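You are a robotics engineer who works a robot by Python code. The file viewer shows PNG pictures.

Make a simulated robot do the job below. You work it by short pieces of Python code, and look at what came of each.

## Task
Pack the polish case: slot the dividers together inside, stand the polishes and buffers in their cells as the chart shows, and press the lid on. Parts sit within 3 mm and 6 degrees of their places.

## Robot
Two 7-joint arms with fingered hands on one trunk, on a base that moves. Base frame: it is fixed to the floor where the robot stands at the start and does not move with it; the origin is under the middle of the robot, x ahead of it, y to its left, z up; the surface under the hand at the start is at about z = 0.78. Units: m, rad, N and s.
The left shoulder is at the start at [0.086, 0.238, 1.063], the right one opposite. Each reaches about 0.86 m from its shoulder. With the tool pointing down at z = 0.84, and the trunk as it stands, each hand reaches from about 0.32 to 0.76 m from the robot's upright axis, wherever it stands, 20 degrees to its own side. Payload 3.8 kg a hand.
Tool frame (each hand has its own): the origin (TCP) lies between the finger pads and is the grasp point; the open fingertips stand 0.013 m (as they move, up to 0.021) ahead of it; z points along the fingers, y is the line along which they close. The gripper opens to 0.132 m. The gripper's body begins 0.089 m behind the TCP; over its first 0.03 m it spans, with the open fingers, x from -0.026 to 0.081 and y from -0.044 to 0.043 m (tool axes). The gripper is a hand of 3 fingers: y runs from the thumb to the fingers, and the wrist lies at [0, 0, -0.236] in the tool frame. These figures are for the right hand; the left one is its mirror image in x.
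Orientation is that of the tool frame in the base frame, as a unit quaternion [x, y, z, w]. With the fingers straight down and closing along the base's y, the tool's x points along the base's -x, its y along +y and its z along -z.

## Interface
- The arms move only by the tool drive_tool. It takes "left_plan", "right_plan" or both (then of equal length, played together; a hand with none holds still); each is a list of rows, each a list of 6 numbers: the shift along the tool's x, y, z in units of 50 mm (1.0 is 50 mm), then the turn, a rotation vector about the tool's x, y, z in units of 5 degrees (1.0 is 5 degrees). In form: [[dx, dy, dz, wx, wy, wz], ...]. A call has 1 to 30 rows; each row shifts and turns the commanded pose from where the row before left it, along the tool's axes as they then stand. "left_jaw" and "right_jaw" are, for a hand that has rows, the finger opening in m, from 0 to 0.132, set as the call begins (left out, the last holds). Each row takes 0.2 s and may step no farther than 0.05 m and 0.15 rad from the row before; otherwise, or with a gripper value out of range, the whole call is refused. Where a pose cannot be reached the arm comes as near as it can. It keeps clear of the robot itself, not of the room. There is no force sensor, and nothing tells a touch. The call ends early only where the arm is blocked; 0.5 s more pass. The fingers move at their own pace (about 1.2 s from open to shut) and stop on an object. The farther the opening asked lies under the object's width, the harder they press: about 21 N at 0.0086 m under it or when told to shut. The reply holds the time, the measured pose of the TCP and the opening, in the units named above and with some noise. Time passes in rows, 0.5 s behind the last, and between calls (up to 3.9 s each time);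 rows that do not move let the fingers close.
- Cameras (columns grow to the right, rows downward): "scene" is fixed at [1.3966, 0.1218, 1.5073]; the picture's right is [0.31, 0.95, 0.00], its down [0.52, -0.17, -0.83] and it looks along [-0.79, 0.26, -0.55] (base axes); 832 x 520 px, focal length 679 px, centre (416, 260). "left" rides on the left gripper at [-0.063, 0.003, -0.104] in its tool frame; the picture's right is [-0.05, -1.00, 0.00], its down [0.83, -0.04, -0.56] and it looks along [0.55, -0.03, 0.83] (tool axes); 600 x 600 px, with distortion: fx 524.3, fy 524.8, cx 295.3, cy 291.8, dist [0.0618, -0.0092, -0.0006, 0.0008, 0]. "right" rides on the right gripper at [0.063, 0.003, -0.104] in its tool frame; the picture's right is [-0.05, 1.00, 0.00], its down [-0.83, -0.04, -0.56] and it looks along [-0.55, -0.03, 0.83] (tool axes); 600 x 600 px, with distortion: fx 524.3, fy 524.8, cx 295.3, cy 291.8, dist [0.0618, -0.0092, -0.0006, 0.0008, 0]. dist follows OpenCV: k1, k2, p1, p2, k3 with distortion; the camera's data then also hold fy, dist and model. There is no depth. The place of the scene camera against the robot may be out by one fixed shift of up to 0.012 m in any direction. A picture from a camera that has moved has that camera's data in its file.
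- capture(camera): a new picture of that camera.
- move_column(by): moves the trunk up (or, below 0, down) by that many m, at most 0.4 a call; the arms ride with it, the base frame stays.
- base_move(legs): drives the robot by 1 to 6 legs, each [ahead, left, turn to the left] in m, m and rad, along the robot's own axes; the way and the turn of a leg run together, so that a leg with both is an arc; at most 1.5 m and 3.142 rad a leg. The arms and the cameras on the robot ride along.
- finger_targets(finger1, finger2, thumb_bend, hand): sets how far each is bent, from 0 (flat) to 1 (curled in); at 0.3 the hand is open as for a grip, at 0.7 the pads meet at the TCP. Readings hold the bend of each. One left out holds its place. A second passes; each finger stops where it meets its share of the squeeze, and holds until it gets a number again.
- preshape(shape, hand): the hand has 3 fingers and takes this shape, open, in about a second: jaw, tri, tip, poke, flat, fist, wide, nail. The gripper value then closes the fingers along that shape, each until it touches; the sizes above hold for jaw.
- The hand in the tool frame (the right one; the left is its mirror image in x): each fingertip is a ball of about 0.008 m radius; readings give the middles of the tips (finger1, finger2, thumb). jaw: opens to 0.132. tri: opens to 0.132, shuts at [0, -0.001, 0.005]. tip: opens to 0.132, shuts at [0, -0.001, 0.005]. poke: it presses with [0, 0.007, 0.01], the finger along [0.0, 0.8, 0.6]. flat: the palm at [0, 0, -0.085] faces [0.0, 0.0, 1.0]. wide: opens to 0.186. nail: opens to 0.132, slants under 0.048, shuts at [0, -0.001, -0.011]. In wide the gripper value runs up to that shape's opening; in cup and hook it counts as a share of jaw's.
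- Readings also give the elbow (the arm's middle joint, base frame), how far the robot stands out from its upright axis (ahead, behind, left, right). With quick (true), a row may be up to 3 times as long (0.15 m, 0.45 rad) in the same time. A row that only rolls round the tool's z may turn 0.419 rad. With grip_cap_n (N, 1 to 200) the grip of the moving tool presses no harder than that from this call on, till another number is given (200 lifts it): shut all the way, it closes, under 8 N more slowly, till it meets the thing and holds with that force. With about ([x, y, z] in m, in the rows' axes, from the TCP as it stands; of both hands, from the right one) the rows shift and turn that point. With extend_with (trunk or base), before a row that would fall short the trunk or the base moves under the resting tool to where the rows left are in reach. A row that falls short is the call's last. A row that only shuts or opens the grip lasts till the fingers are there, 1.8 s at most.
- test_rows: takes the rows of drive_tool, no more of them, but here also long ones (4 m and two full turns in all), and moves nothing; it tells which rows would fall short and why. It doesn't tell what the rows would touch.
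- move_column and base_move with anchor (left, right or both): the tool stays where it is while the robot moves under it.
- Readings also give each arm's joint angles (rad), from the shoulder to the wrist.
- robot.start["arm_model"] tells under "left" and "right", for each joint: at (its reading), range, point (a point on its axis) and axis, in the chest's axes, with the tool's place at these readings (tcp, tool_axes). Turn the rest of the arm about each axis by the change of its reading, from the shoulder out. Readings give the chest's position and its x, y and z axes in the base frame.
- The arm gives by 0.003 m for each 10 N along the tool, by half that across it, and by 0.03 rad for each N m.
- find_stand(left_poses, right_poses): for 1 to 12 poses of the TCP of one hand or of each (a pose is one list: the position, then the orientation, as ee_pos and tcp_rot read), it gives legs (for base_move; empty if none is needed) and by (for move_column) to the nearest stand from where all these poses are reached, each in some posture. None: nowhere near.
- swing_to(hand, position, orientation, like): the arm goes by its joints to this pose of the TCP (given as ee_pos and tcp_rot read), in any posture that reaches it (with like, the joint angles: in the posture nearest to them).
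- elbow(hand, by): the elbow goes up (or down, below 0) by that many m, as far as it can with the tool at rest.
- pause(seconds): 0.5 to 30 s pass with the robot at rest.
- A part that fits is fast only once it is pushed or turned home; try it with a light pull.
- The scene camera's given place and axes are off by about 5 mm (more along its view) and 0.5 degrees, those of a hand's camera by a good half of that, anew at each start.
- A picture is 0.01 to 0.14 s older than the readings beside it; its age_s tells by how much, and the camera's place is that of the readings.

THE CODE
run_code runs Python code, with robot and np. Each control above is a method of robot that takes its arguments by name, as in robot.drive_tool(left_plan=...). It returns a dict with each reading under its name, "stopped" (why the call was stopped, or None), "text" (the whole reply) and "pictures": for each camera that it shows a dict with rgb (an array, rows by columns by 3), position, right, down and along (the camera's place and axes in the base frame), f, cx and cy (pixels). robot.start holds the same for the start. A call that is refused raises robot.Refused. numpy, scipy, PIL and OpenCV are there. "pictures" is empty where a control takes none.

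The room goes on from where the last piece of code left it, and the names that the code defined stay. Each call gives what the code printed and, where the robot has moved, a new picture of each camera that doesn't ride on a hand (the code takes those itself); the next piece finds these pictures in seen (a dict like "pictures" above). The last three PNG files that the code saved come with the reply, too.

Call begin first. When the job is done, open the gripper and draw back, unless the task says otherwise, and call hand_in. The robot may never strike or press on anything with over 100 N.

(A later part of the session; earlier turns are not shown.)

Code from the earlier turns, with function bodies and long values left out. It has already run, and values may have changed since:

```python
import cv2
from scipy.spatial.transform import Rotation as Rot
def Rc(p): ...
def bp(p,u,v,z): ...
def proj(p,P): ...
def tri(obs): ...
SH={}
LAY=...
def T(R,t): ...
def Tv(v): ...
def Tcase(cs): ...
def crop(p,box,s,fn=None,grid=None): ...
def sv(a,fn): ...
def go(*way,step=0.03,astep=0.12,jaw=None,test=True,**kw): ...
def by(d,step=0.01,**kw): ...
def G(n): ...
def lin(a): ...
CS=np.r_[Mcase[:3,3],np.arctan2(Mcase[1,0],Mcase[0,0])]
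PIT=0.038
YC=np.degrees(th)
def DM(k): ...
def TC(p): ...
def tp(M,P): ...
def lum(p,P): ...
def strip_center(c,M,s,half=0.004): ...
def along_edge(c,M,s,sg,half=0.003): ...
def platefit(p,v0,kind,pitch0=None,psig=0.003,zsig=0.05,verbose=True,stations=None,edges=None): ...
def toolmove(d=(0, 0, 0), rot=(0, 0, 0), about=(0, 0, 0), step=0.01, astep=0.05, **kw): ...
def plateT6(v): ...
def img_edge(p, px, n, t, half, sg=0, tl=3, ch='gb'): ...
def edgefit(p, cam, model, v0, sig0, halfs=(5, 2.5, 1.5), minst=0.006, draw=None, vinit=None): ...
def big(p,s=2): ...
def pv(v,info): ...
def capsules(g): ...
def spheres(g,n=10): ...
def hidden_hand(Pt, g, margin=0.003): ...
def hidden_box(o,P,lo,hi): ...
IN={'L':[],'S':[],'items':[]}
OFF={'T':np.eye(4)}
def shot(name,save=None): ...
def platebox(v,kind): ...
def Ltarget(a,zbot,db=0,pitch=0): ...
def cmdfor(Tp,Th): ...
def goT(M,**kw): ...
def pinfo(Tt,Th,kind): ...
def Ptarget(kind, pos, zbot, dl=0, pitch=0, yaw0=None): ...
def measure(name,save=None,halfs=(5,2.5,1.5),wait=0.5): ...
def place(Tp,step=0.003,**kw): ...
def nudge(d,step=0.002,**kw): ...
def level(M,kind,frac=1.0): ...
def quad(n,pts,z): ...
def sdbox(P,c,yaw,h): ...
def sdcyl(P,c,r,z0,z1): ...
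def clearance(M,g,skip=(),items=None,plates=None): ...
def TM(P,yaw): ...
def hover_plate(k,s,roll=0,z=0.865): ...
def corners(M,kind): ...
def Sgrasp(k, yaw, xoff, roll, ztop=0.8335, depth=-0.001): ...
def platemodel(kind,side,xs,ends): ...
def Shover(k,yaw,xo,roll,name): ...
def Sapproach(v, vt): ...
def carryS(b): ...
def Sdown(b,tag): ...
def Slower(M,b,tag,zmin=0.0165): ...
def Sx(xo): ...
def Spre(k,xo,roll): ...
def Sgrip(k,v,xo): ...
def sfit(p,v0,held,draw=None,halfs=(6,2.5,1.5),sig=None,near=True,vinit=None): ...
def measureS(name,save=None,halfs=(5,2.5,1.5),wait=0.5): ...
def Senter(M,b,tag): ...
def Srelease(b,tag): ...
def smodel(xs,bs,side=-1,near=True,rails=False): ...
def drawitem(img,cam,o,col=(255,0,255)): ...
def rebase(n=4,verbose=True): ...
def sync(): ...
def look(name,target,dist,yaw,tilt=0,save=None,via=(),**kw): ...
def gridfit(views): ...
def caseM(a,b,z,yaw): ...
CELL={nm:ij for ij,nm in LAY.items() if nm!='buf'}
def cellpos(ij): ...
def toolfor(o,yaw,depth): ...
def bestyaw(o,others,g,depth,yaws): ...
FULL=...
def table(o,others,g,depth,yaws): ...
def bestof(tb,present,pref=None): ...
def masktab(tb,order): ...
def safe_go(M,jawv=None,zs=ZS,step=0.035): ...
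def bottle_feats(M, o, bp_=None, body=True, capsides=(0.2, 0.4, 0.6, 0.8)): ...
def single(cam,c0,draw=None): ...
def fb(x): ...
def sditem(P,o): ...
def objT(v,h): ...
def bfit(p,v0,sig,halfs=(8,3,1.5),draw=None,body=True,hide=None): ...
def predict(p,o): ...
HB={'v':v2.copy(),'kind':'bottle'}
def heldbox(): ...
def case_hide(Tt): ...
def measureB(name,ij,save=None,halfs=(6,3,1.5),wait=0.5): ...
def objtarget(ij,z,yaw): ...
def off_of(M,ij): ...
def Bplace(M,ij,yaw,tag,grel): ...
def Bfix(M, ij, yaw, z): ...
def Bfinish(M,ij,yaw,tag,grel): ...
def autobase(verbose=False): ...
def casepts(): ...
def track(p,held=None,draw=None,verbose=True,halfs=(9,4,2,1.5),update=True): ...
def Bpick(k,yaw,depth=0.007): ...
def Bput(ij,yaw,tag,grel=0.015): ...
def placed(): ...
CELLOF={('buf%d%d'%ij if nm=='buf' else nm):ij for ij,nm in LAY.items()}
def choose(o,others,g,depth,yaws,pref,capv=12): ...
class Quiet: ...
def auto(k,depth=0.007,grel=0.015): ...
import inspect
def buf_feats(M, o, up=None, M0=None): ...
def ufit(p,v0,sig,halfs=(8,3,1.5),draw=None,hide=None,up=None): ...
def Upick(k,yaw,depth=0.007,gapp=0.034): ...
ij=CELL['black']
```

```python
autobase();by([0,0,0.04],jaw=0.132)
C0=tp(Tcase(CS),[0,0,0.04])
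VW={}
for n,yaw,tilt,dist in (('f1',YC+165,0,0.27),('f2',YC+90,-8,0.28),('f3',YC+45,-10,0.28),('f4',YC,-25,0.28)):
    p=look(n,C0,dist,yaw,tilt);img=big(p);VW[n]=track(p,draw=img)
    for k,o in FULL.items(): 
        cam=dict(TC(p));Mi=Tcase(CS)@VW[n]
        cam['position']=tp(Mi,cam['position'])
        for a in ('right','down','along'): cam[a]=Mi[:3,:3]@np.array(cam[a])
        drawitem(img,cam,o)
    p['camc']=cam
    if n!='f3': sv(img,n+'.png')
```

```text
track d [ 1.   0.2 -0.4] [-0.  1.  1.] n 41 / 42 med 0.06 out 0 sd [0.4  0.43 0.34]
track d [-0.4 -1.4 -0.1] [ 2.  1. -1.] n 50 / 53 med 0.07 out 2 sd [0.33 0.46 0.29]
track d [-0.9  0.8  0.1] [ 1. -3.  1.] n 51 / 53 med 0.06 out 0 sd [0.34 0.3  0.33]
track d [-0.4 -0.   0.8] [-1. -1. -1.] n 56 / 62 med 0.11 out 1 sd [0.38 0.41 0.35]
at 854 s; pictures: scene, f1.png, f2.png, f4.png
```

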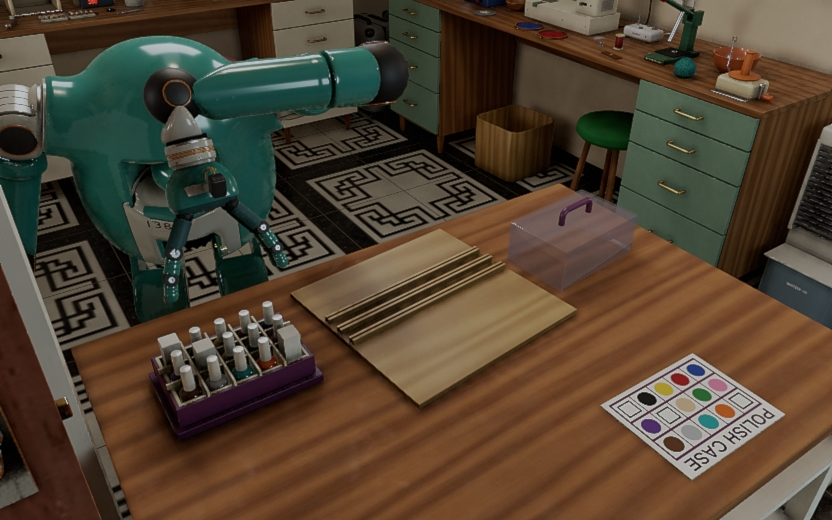

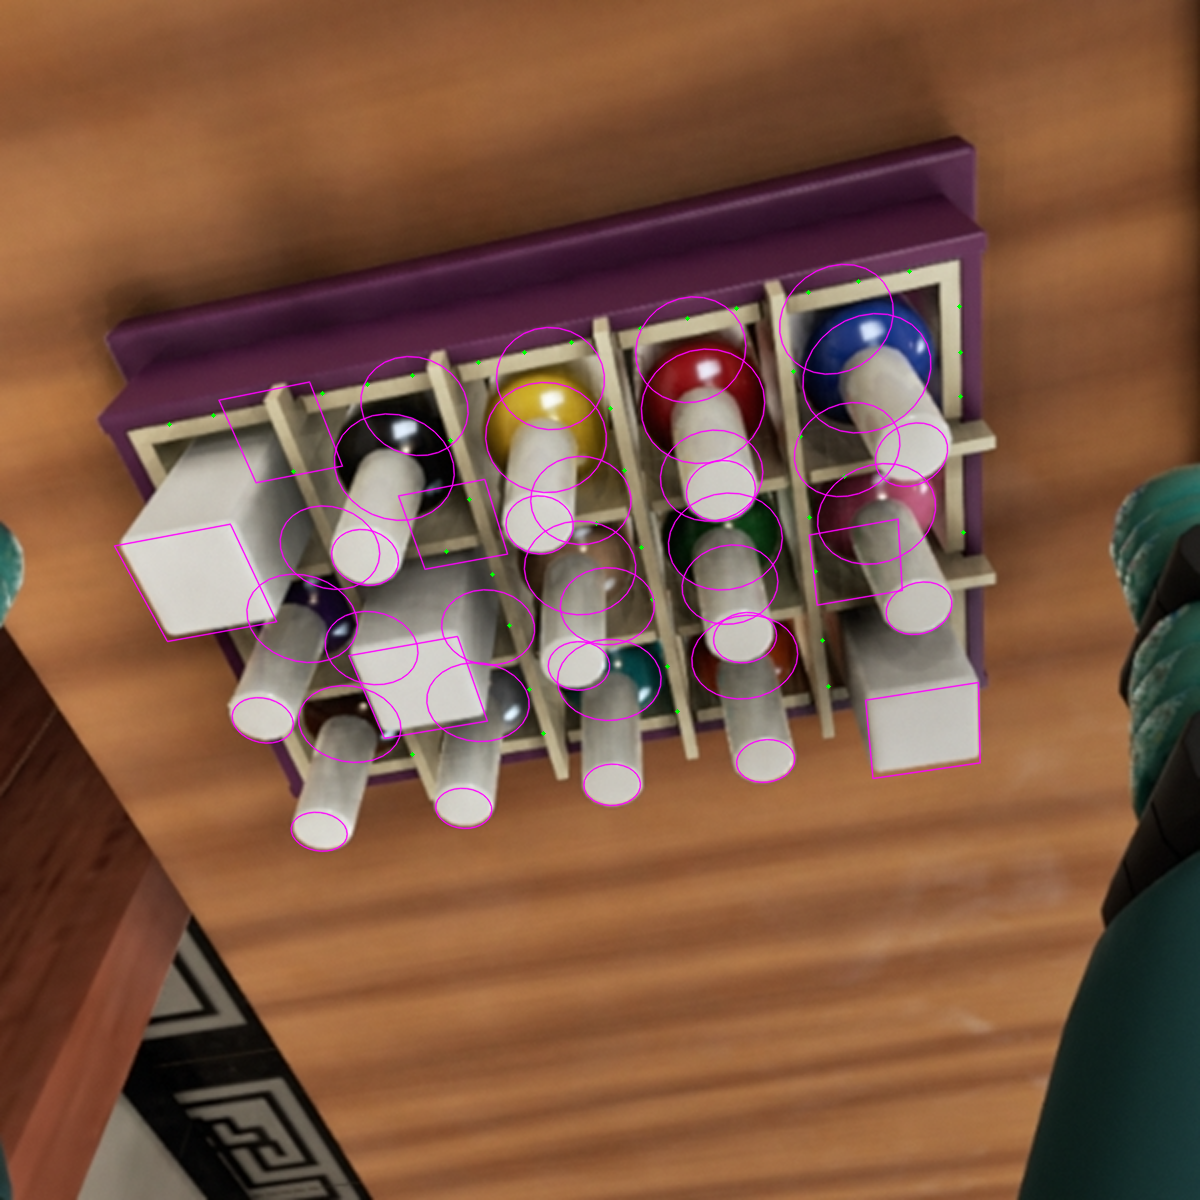

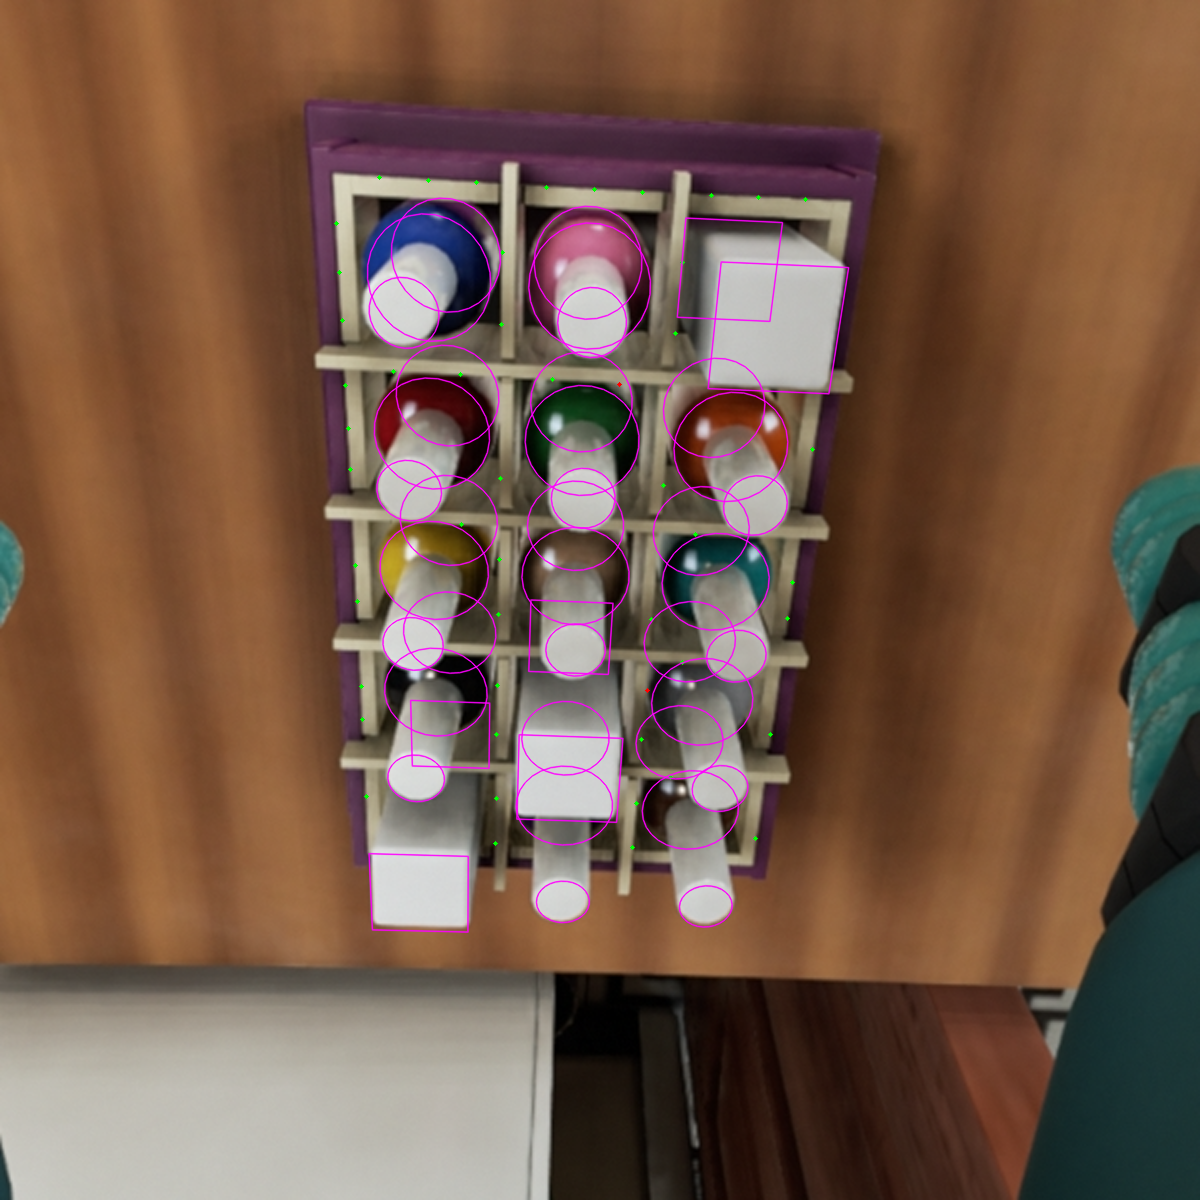

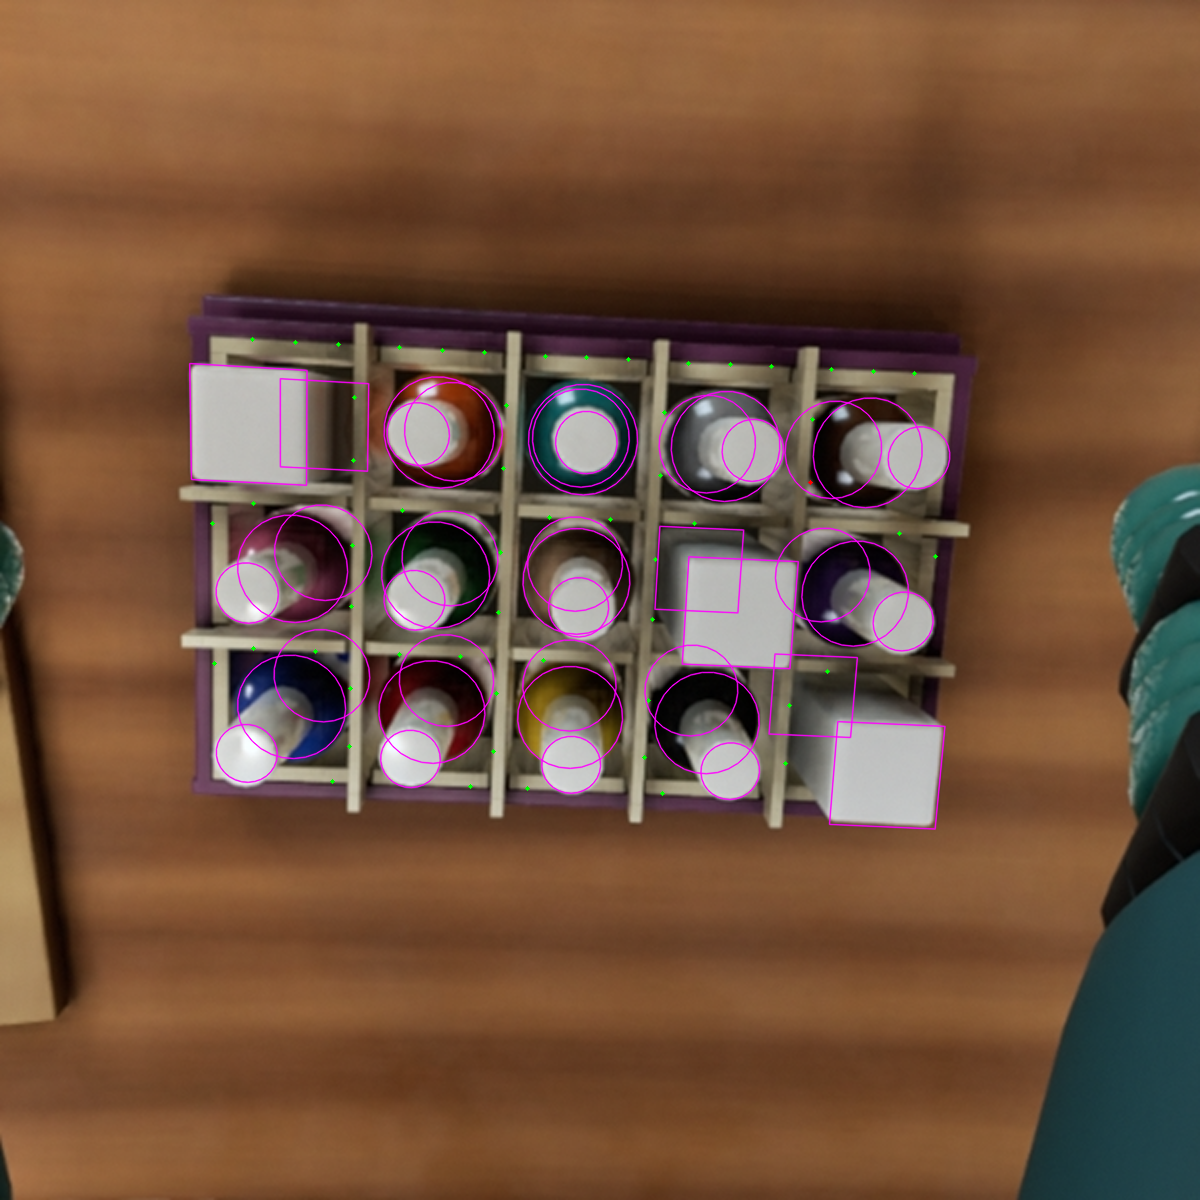

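```python
def camcase(n):
    p=SH[n];cam=dict(TC(p));Mi=VW[n];cam['position']=tp(Mi,cam['position'])
    for a in ('right','down','along'): cam[a]=Mi[:3,:3]@np.array(cam[a])
    return cam
CC={n:camcase(n) for n in VW}
def others_hide(o,P,skip):
    hid=np.zeros(len(P),bool)
    for (i,j) in IN['items']:
        if (i,j)==skip: continue
        c=np.array([(i-1)*PIT,(2-j)*PIT,0])
        hid|=hidden_box(o,P,c+[-.014,-.014,0],c+[.014,.014,.076]) if LAY[(i,j)]=='buf' else hidden_box(o,P,c+[-.008,-.008,0],c+[.008,.008,.077])
    return hid|(P[:,2]<0.046)
for k,ij in CELLOF.items():
    c=np.array([(ij[0]-1)*PIT,(2-ij[1])*PIT,0]);res=[]
    for n,cam in CC.items():
        o_=cam['position']
        fe=(lambda v:buf_feats(T(Rot.from_euler('z',v[2]).as_matrix(),c+[v[0],v[1],0]),o_,M0=T(np.eye(3),c))) if k.startswith('buf') else (lambda v:bottle_feats(T(np.eye(3),c+[v[0],v[1],0]),o_,body=False))
        hid=others_hide(o_,np.array([e[0] for e in fe(np.zeros(3))]),tuple(ij))
        model=lambda v:[e if not h else e[:4]+(0,)+e[5:] for e,h in zip(fe(v),hid)]
        v,info=edgefit(cam,cam,model,np.zeros(3),[0.002,0.002,0.05],halfs=(4,2,1.5),minst=0.004);res.append(v*[1000,1000,57.3])
    res=np.array(res);print('%-7s'%k,np.round(np.median(res,0),2),'spread',np.round(np.ptp(res,axis=0),2))
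def up(p,box,s,g=1.8):
    a=np.array(crop(p,box,s));return (255*(a/255.)**(1/g)).astype(np.uint8)
sv(np.vstack([np.hstack([up(SH['f1'],(35,140,115,240),6),up(SH['f1'],(430,55,510,155),6)]),np.hstack([up(SH['f2'],(135,30,215,130),6),up(SH['f2'],(375,40,455,140),6)])]),'a.png')
sv(up(SH['f3'],(0,0,600,600),2),'b.png')
```

```text
blue    [-0.94  0.73  0.  ] spread [0.45 0.3  0.  ]
red     [0.4  0.11 0.  ] spread [0.55 0.21 0.  ]
yellow  [-0.04 -0.19  0.  ] spread [0.52 0.38 0.  ]
black   [0.09 0.28 0.  ] spread [0.57 0.4  0.  ]
buf04   [ 0.46  0.79 -0.74] spread [1.52 0.86 0.61]
pink    [0.01 0.11 0.  ] spread [0.43 0.25 0.  ]
green   [-0.07 -0.95  0.  ] spread [0.52 0.29 0.  ]
beige   [-0.62 -1.09  0.  ] spread [0.48 0.35 0.  ]
buf13   [-0.33  0.34 -0.18] spread [1.49 0.76 1.13]
purple  [-0.56  0.2   0.  ] spread [0.54 0.45 0.  ]
buf20   [-0.32  0.3  -0.09] spread [1.29 0.79 0.59]
orange  [ 0.16 -0.33  0.  ] spread [0.38 0.16 0.  ]
teal    [0.41 0.12 0.  ] spread [0.42 0.36 0.  ]
grey    [-0.46  0.28  0.  ] spread [0.57 0.42 0.  ]
brown   [-0.02  0.93  0.  ] spread [0.59 0.42 0.  ]
at 854 s; pictures: a.png, b.png
```

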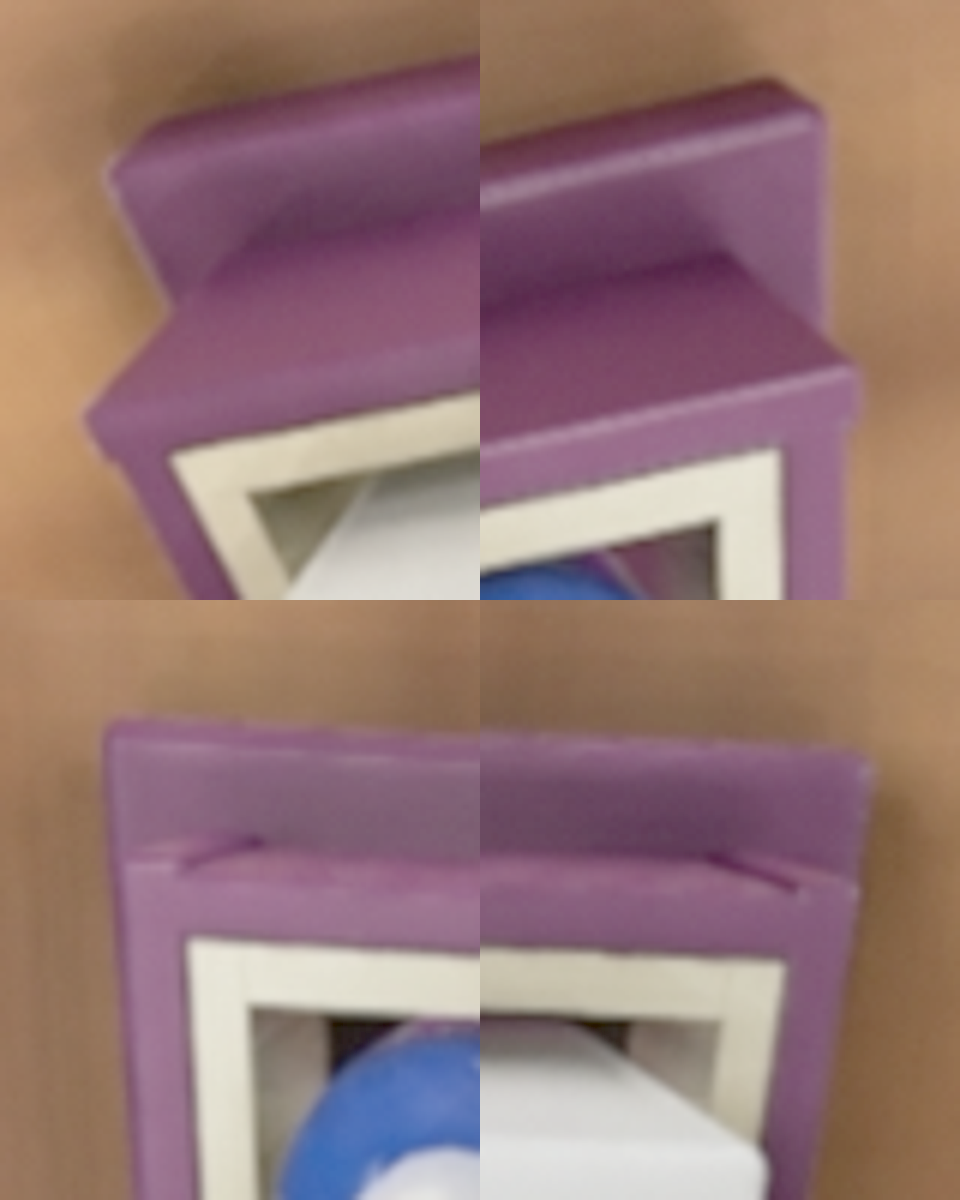

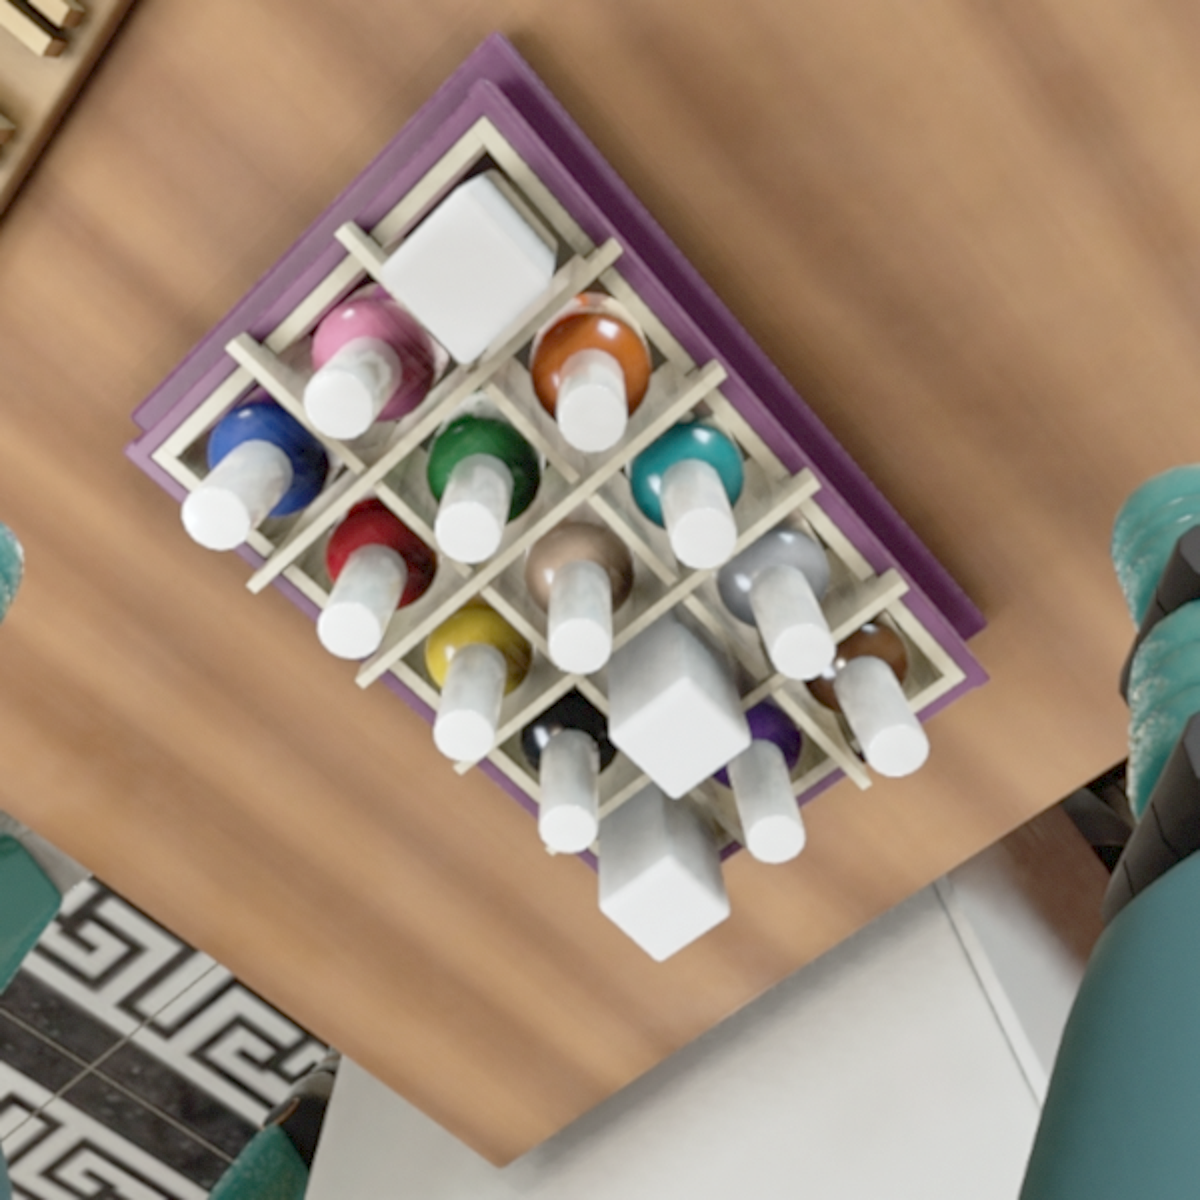

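```python
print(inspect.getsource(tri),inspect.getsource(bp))
f1,f2,f3,f4=[CC[n] for n in ('f1','f2','f3','f4')]
print('flange top',tri([(f1,(486.2,73.7)),(f2,(152.8,52.5)),(f3,(66.0,206.5))]))
print('wall top',tri([(f1,(492.8,115.7)),(f2,(155.8,73.2)),(f3,(62.0,226.5))]))
print('wall foot',bp(f1,(470.3,97.0),0.0))
```

```text
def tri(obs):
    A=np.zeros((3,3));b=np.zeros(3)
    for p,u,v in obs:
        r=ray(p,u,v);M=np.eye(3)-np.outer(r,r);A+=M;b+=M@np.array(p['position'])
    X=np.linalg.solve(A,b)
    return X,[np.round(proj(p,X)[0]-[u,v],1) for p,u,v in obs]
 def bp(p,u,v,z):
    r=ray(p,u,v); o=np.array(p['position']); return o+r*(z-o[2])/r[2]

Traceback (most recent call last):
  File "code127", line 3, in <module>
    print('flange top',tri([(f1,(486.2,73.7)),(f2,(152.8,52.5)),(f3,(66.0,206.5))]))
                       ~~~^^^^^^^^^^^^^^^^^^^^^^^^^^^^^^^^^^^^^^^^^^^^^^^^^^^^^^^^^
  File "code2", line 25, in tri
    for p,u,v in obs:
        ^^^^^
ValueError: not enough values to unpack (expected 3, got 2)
at 854 s; pictures: none, as the robot has not moved
```

```python
print('flange top',tri([(f1,486.2,73.7),(f2,152.8,52.5),(f3,66.0,206.5)]))
print('wall top',tri([(f1,492.8,115.7),(f2,155.8,73.2),(f3,62.0,226.5)]))
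print('wall foot',bp(f1,470.3,97.0,0.0))
def wire(img,cam,M,h,z0,z1,col=(0,255,255),vert=True):
    s=img.shape[0]/cam['rgb'].shape[0]
    Cn=np.array([[1,1],[-1,1],[-1,-1],[1,-1]])*np.array(h)
    segs=[(np.r_[Cn[k],z],np.r_[Cn[(k+1)%4],z]) for k in range(4) for z in {z0,z1}]+([(np.r_[c,z0],np.r_[c,z1]) for c in Cn] if vert else [])
    for a,b in segs:
        P=tp(M,a+(b-a)*np.linspace(0,1,25)[:,None]);X=(P-cam['position'])@Rc(cam);ok=(X[:,2]>0.02)&(np.hypot(X[:,0],X[:,1])<X[:,2]*1.0)
        if ok.sum()>1:
            q=proj(cam,P[ok]);cv2.polylines(img,[np.round(((q+.5)*s-.5)*16).astype(np.int32)],False,col,1,cv2.LINE_AA,4)
```

```text
flange top (array([-0.0722,  0.1106, -0.0017]), [array([-0.5,  0.2]), array([ 0.7, -1.5]), array([0.1, 1.1])])
wall top (array([-0.064 ,  0.1028,  0.0339]), [array([-0.9,  0.6]), array([-0.6, -0. ]), array([-0.5, -0.6])])
wall foot [-0.0637  0.1029  0.    ]
at 854 s; pictures: none, as the robot has not moved
```

```python
L0=np.array([0.410,0.755,0.825]);LY=22.3
go((np.array([0.48,0.45,1.02]),60))
autobase()
LV={}
for n,yaw,tilt,dist in (('m1',LY+0,0,0.32),('m2',LY+90,0,0.33),('m3',LY+140,0,0.32)):
    try:
        p=look(n,L0,dist,yaw,tilt,zmin=0.935);LV[n]=p;sv(big(p),n+'.png')
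    except Exception as e: print(n,e)
```

```text
TEST: left hand would fall short: row 11, 12 (row 11: the arm is stretched; short by 0.023 m and 0.035 rad; no clear posture reaches the last pose from here; it does with the base 0.071 m ahead and 0.071 to the left; it does with the tool turned by [0.489, -0.209, 0.0] rad about the base axes; with extend_with the robot looks for a place from which the rows are in reach)
left fingertips at the last pose, as now bent (base frame): [[0.496, 0.877, 0.983], [0.474, 0.868, 0.983], [0.542, 0.735, 0.984]]
m1 not in reach
TEST: left hand would fall short: row 14, 15 (row 14: the arm is stretched; short by 0.004 m and 0.0 rad; no clear posture reaches the last pose from here; it does with the base 0.071 m ahead and 0.071 to the left; it does with the tool turned by [0.192, -0.489, 0.0] rad about the base axes; with extend_with the robot looks for a place from which the rows are in reach)
left fingertips at the last pose, as now bent (base frame): [[0.286, 0.846, 0.992], [0.295, 0.824, 0.992], [0.429, 0.891, 0.993]]
m2 not in reach
at 861 s; pictures: scene, m3.png
```

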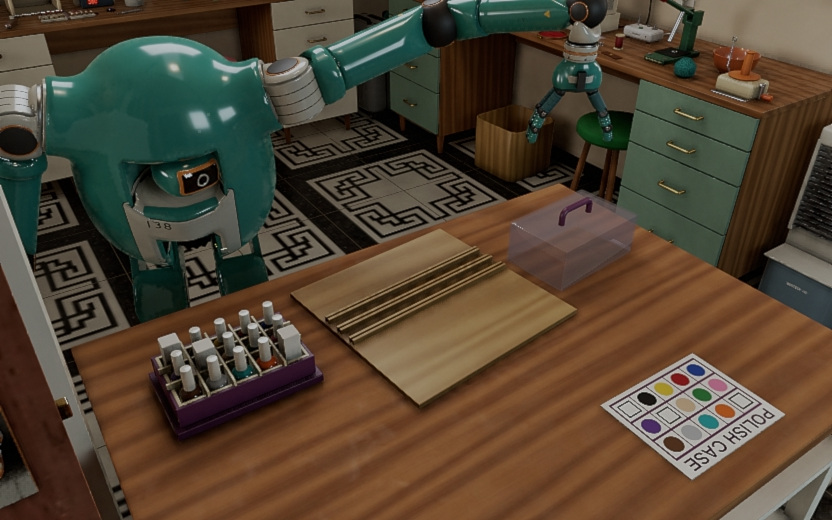

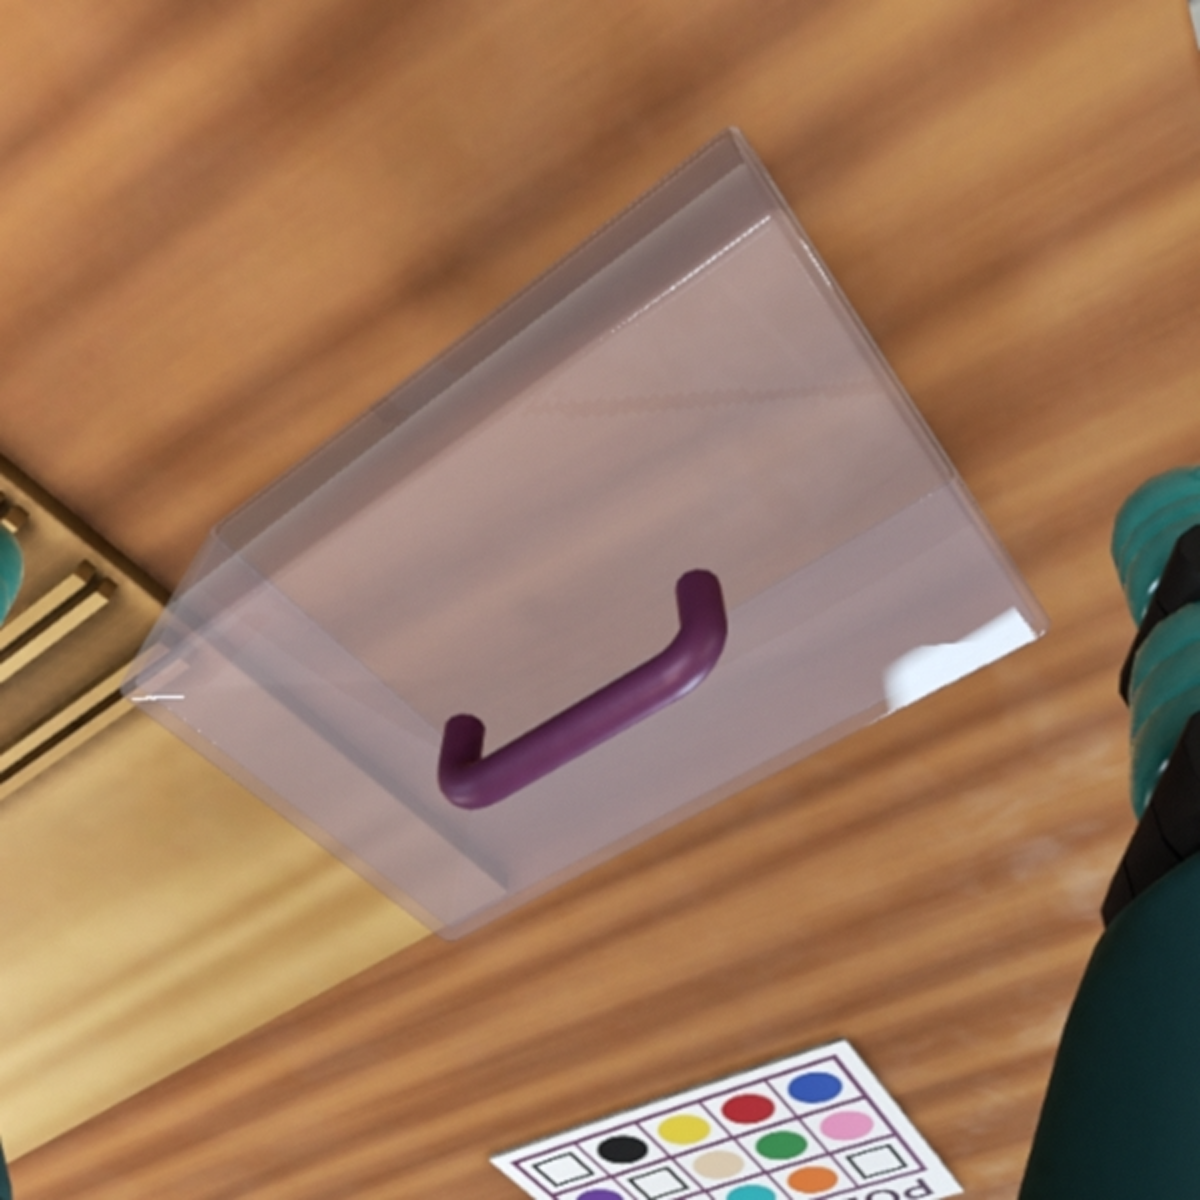

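```python
for n,yaw,tilt,dist in (('m2',LY+90,-8,0.30),('m1',LY+10,-15,0.29),('m4',LY-65,0,0.32)):
    try:
        p=look(n,L0,dist,yaw,tilt,zmin=0.935);LV[n]=p;sv(big(p),n+'.png')
    except Exception as e: print(n,e)
```

```text
at 870 s; pictures: scene, m2.png, m1.png, m4.png
```

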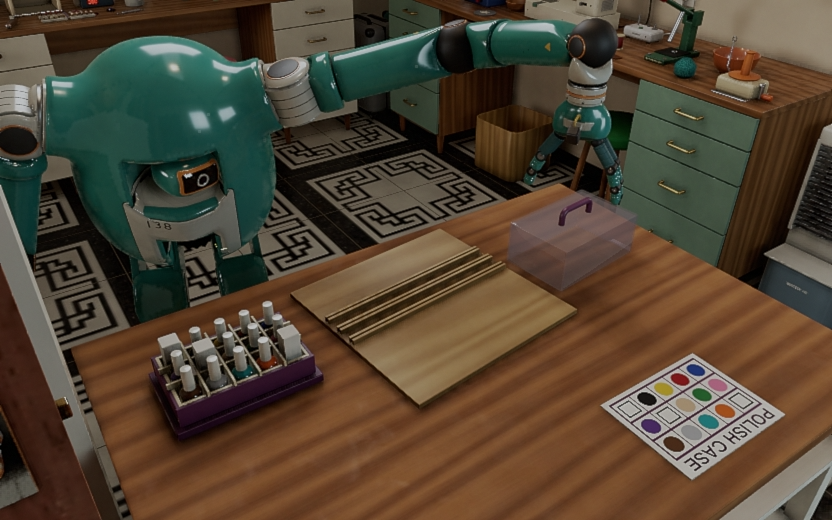

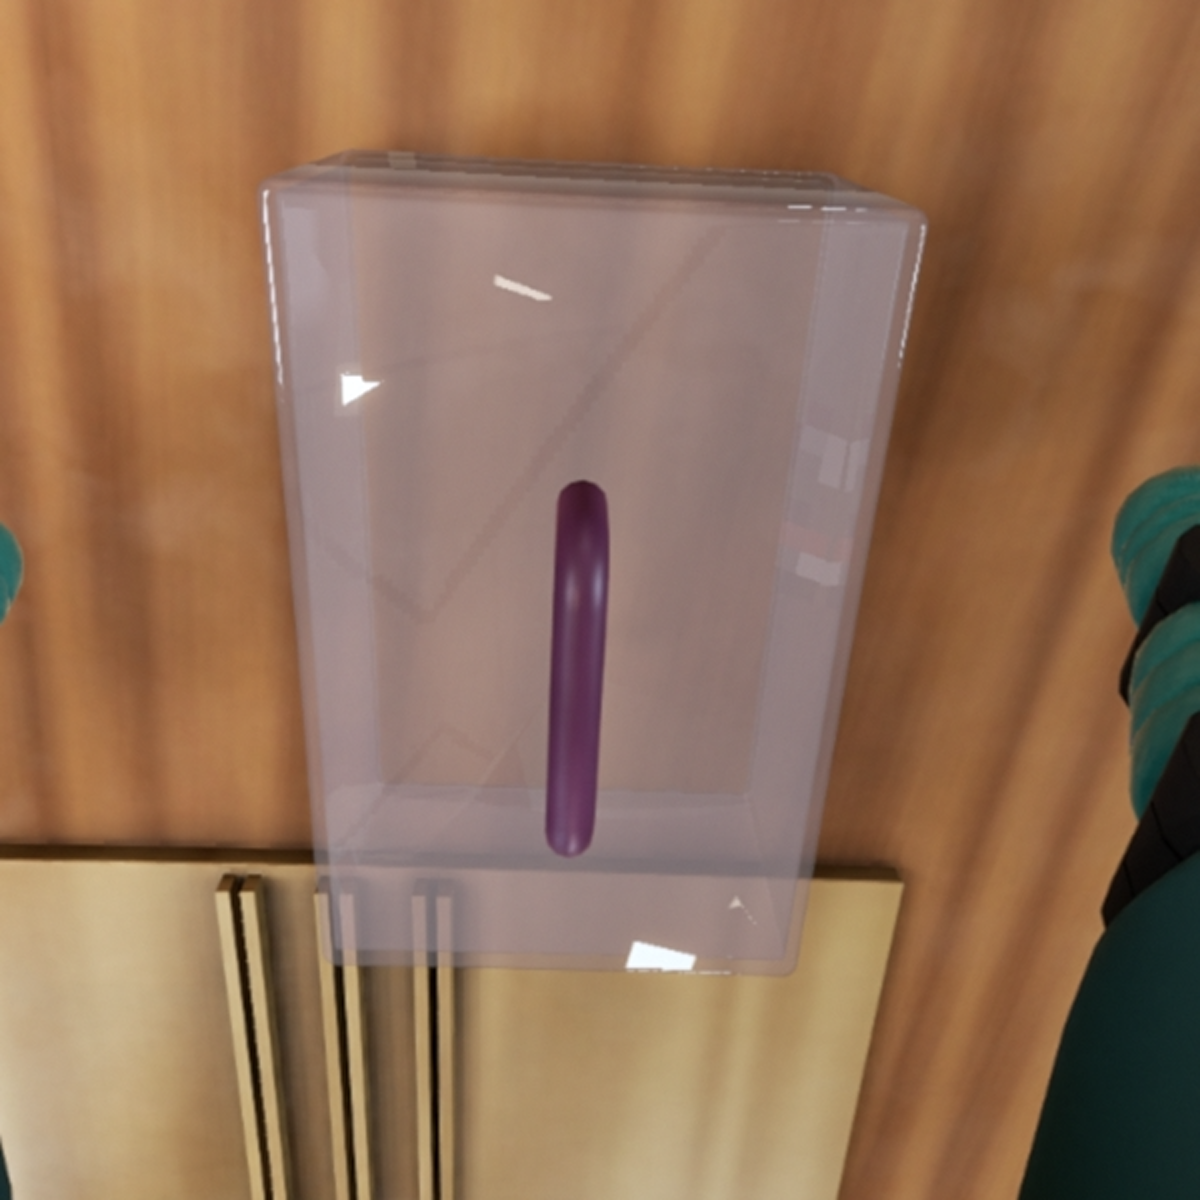

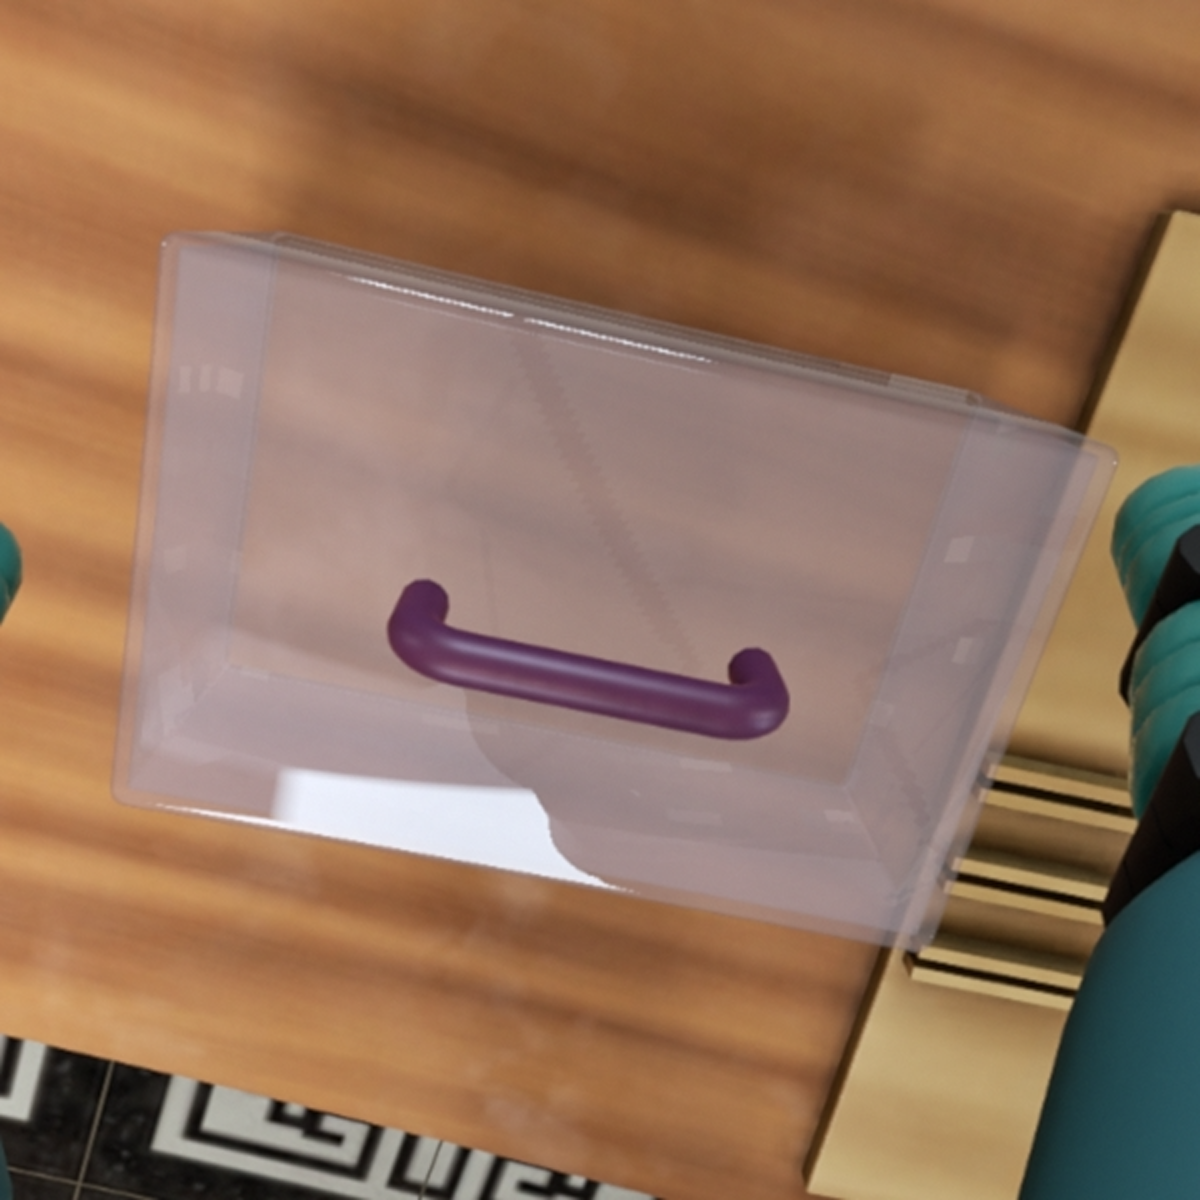

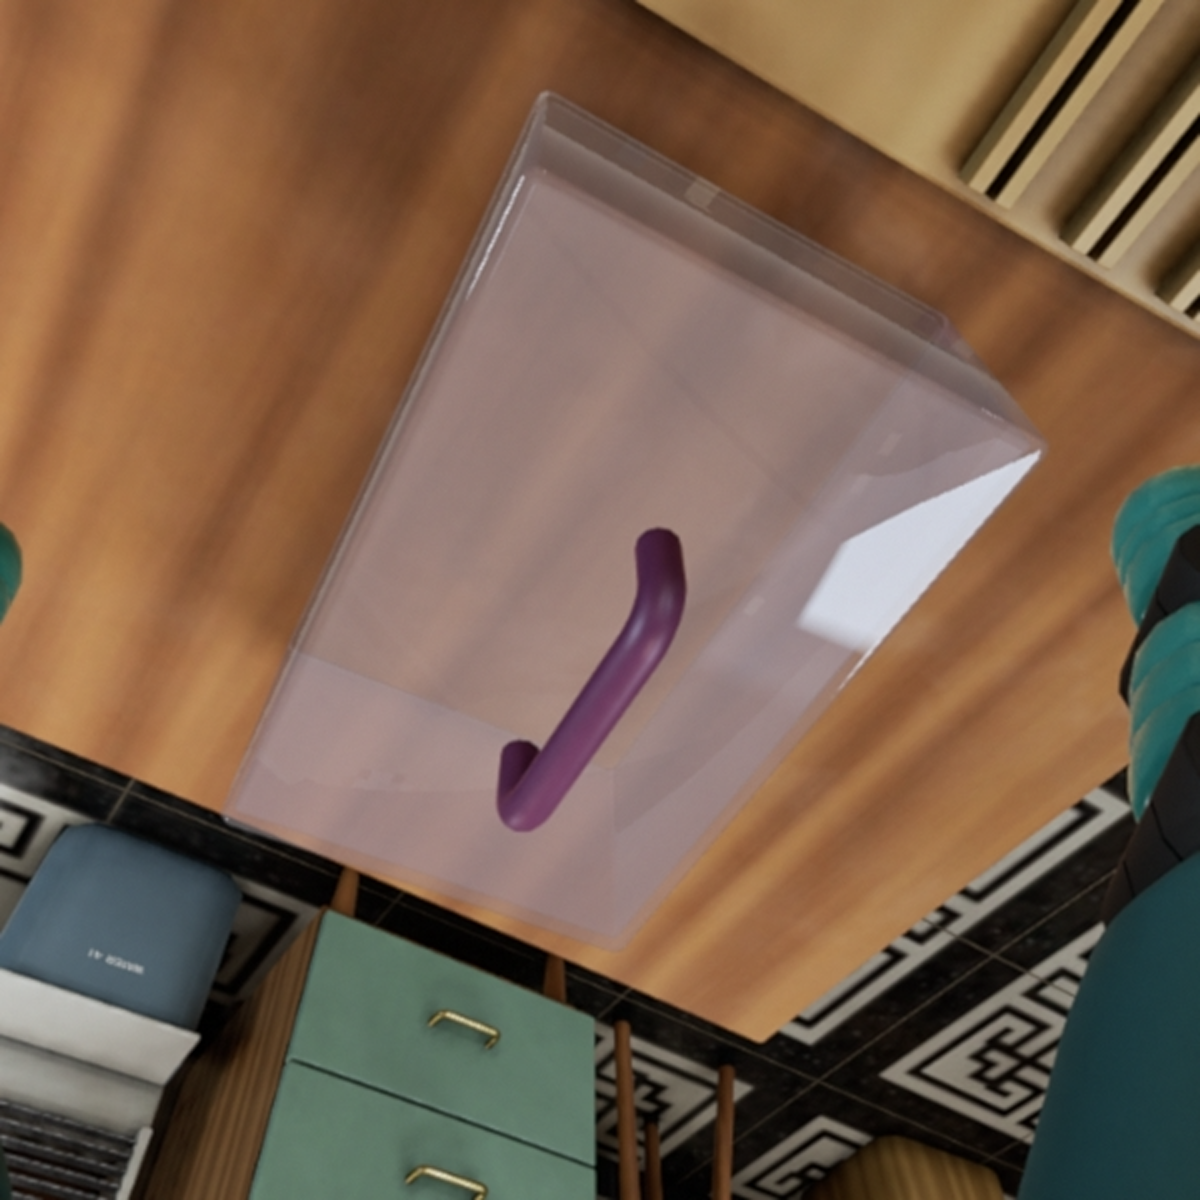

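```python
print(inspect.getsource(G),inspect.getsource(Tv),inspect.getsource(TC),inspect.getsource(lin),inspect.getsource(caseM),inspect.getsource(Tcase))
def rbox_feats(M,o,dims,M0=None,dims0=None,n=(13,19,7)):
    ha,hb,h,r=dims;hs=np.array([ha-r,hb-r,h/2-r]);c=np.array([0,0,h/2]);E=[];R=M[:3,:3];oc=R.T@(o-M[:3,3])-c
    M0=M if M0 is None else M0;d0=dims if dims0 is None else dims0;r0=d0[3];hs0=np.array([d0[0]-r0,d0[1]-r0,d0[2]/2-r0])
    o0=o if not isinstance(M0,tuple) else M0[1];M0=M0 if not isinstance(M0,tuple) else M0[0]
    oc0=M0[:3,:3].T@(o0-M0[:3,3])-[0,0,d0[2]/2]
    for ax in range(3):
        a,b=[k for k in range(3) if k!=ax]
        for sa in (1,-1):
            for sb in (1,-1):
                def tang(oc,hs,r):
                    d=np.array([oc[a]-sa*hs[a],oc[b]-sb*hs[b]]);L=np.linalg.norm(d);t0=np.arctan2(d[1],d[0]);al=np.arccos(min(r/L,1))
                    return [np.array([np.cos(t0+s*al),np.sin(t0+s*al)]) for s in (1,-1)]
                n0=tang(oc0,hs0,r0);n1=tang(oc,hs,r)
                for k in (0,1):
                    if n0[k][0]*sa>=0 and n0[k][1]*sb>=0:
                        nn=np.zeros(3);nn[a],nn[b]=n1[k];t=np.zeros(3);t[ax]=1
                        for f in np.linspace(-.88,.88,n[ax]):
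                            P=c+r*nn;P[a]+=sa*hs[a];P[b]+=sb*hs[b];P[ax]+=f*hs[ax]
                            E.append((tp(M,P),R@t,R@nn,0,0.5,3))
    return E
def handle_feats(M,o,hd):
    hl,hz,hr,rc,h=hd;R=M[:3,:3];oc=R.T@(o-M[:3,3]);C_=[]
    for b in np.linspace(-(hl-rc),hl-rc,9): C_.append((np.array([0,b,hz]),np.array([0,1.,0])))
    for s in (1,-1):
        for a in np.radians([20,45,70]): C_.append((np.array([0,s*(hl-rc+rc*np.sin(a)),hz-rc+rc*np.cos(a)]),np.array([0,s*np.cos(a),-np.sin(a)])))
        for z in np.linspace(h+0.003,hz-rc,3): C_.append((np.array([0,s*hl,z]),np.array([0,0,1.])))
    E=[]
    for c,t in C_:
        d=oc-c;d=d-t*(d@t);L=np.linalg.norm(d);d/=L;e=np.cross(t,d)
        for s in (1,-1):
            nn=d*hr/L+s*e*np.sqrt(1-(hr/L)**2);E.append((tp(M,c+hr*nn),R@t,R@nn,0,0.4,2))
    return E
def chroma(p):
    a=p['rgb'].astype(float)+8;c=np.clip((a[...,2]/a.sum(2)-0.12)*900,0,255)
    q=dict(p);q['rgb']=np.repeat((255*(c/255)**(1/2.2))[...,None],3,2);return q
x0=np.array([0.410,0.755,0.780,np.radians(22.3),0.069,0.1075,0.088,0.0015,0.040,0.115,0.0055,0.012])
def lidM(x): return T(Rot.from_euler('z',x[3]).as_matrix(),x[:3])
ims=[]
for n in ('m1','m2','m3','m4'):
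    cam=G(n);img=big(SH[n],1);wire(img,cam,lidM(x0),x0[4:6],0,x0[6])
    for e in handle_feats(lidM(x0),cam['position'],np.r_[x0[8:12],x0[6]]):
        q=proj(cam,e[0])[0];cv2.circle(img,(int(round(q[0])),int(round(q[1]))),1,(0,255,0),-1)
    ims.append(img)
sv(np.vstack([np.hstack(ims[:2]),np.hstack(ims[2:])]),'a.png')
```

```text
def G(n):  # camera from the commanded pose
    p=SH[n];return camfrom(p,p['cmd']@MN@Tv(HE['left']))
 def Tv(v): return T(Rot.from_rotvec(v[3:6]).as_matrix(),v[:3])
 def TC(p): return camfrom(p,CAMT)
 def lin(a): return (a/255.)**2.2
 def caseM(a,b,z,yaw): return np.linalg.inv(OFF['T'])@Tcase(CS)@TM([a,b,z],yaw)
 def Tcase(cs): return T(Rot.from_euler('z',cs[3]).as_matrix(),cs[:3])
at 870 s; pictures: a.png
```

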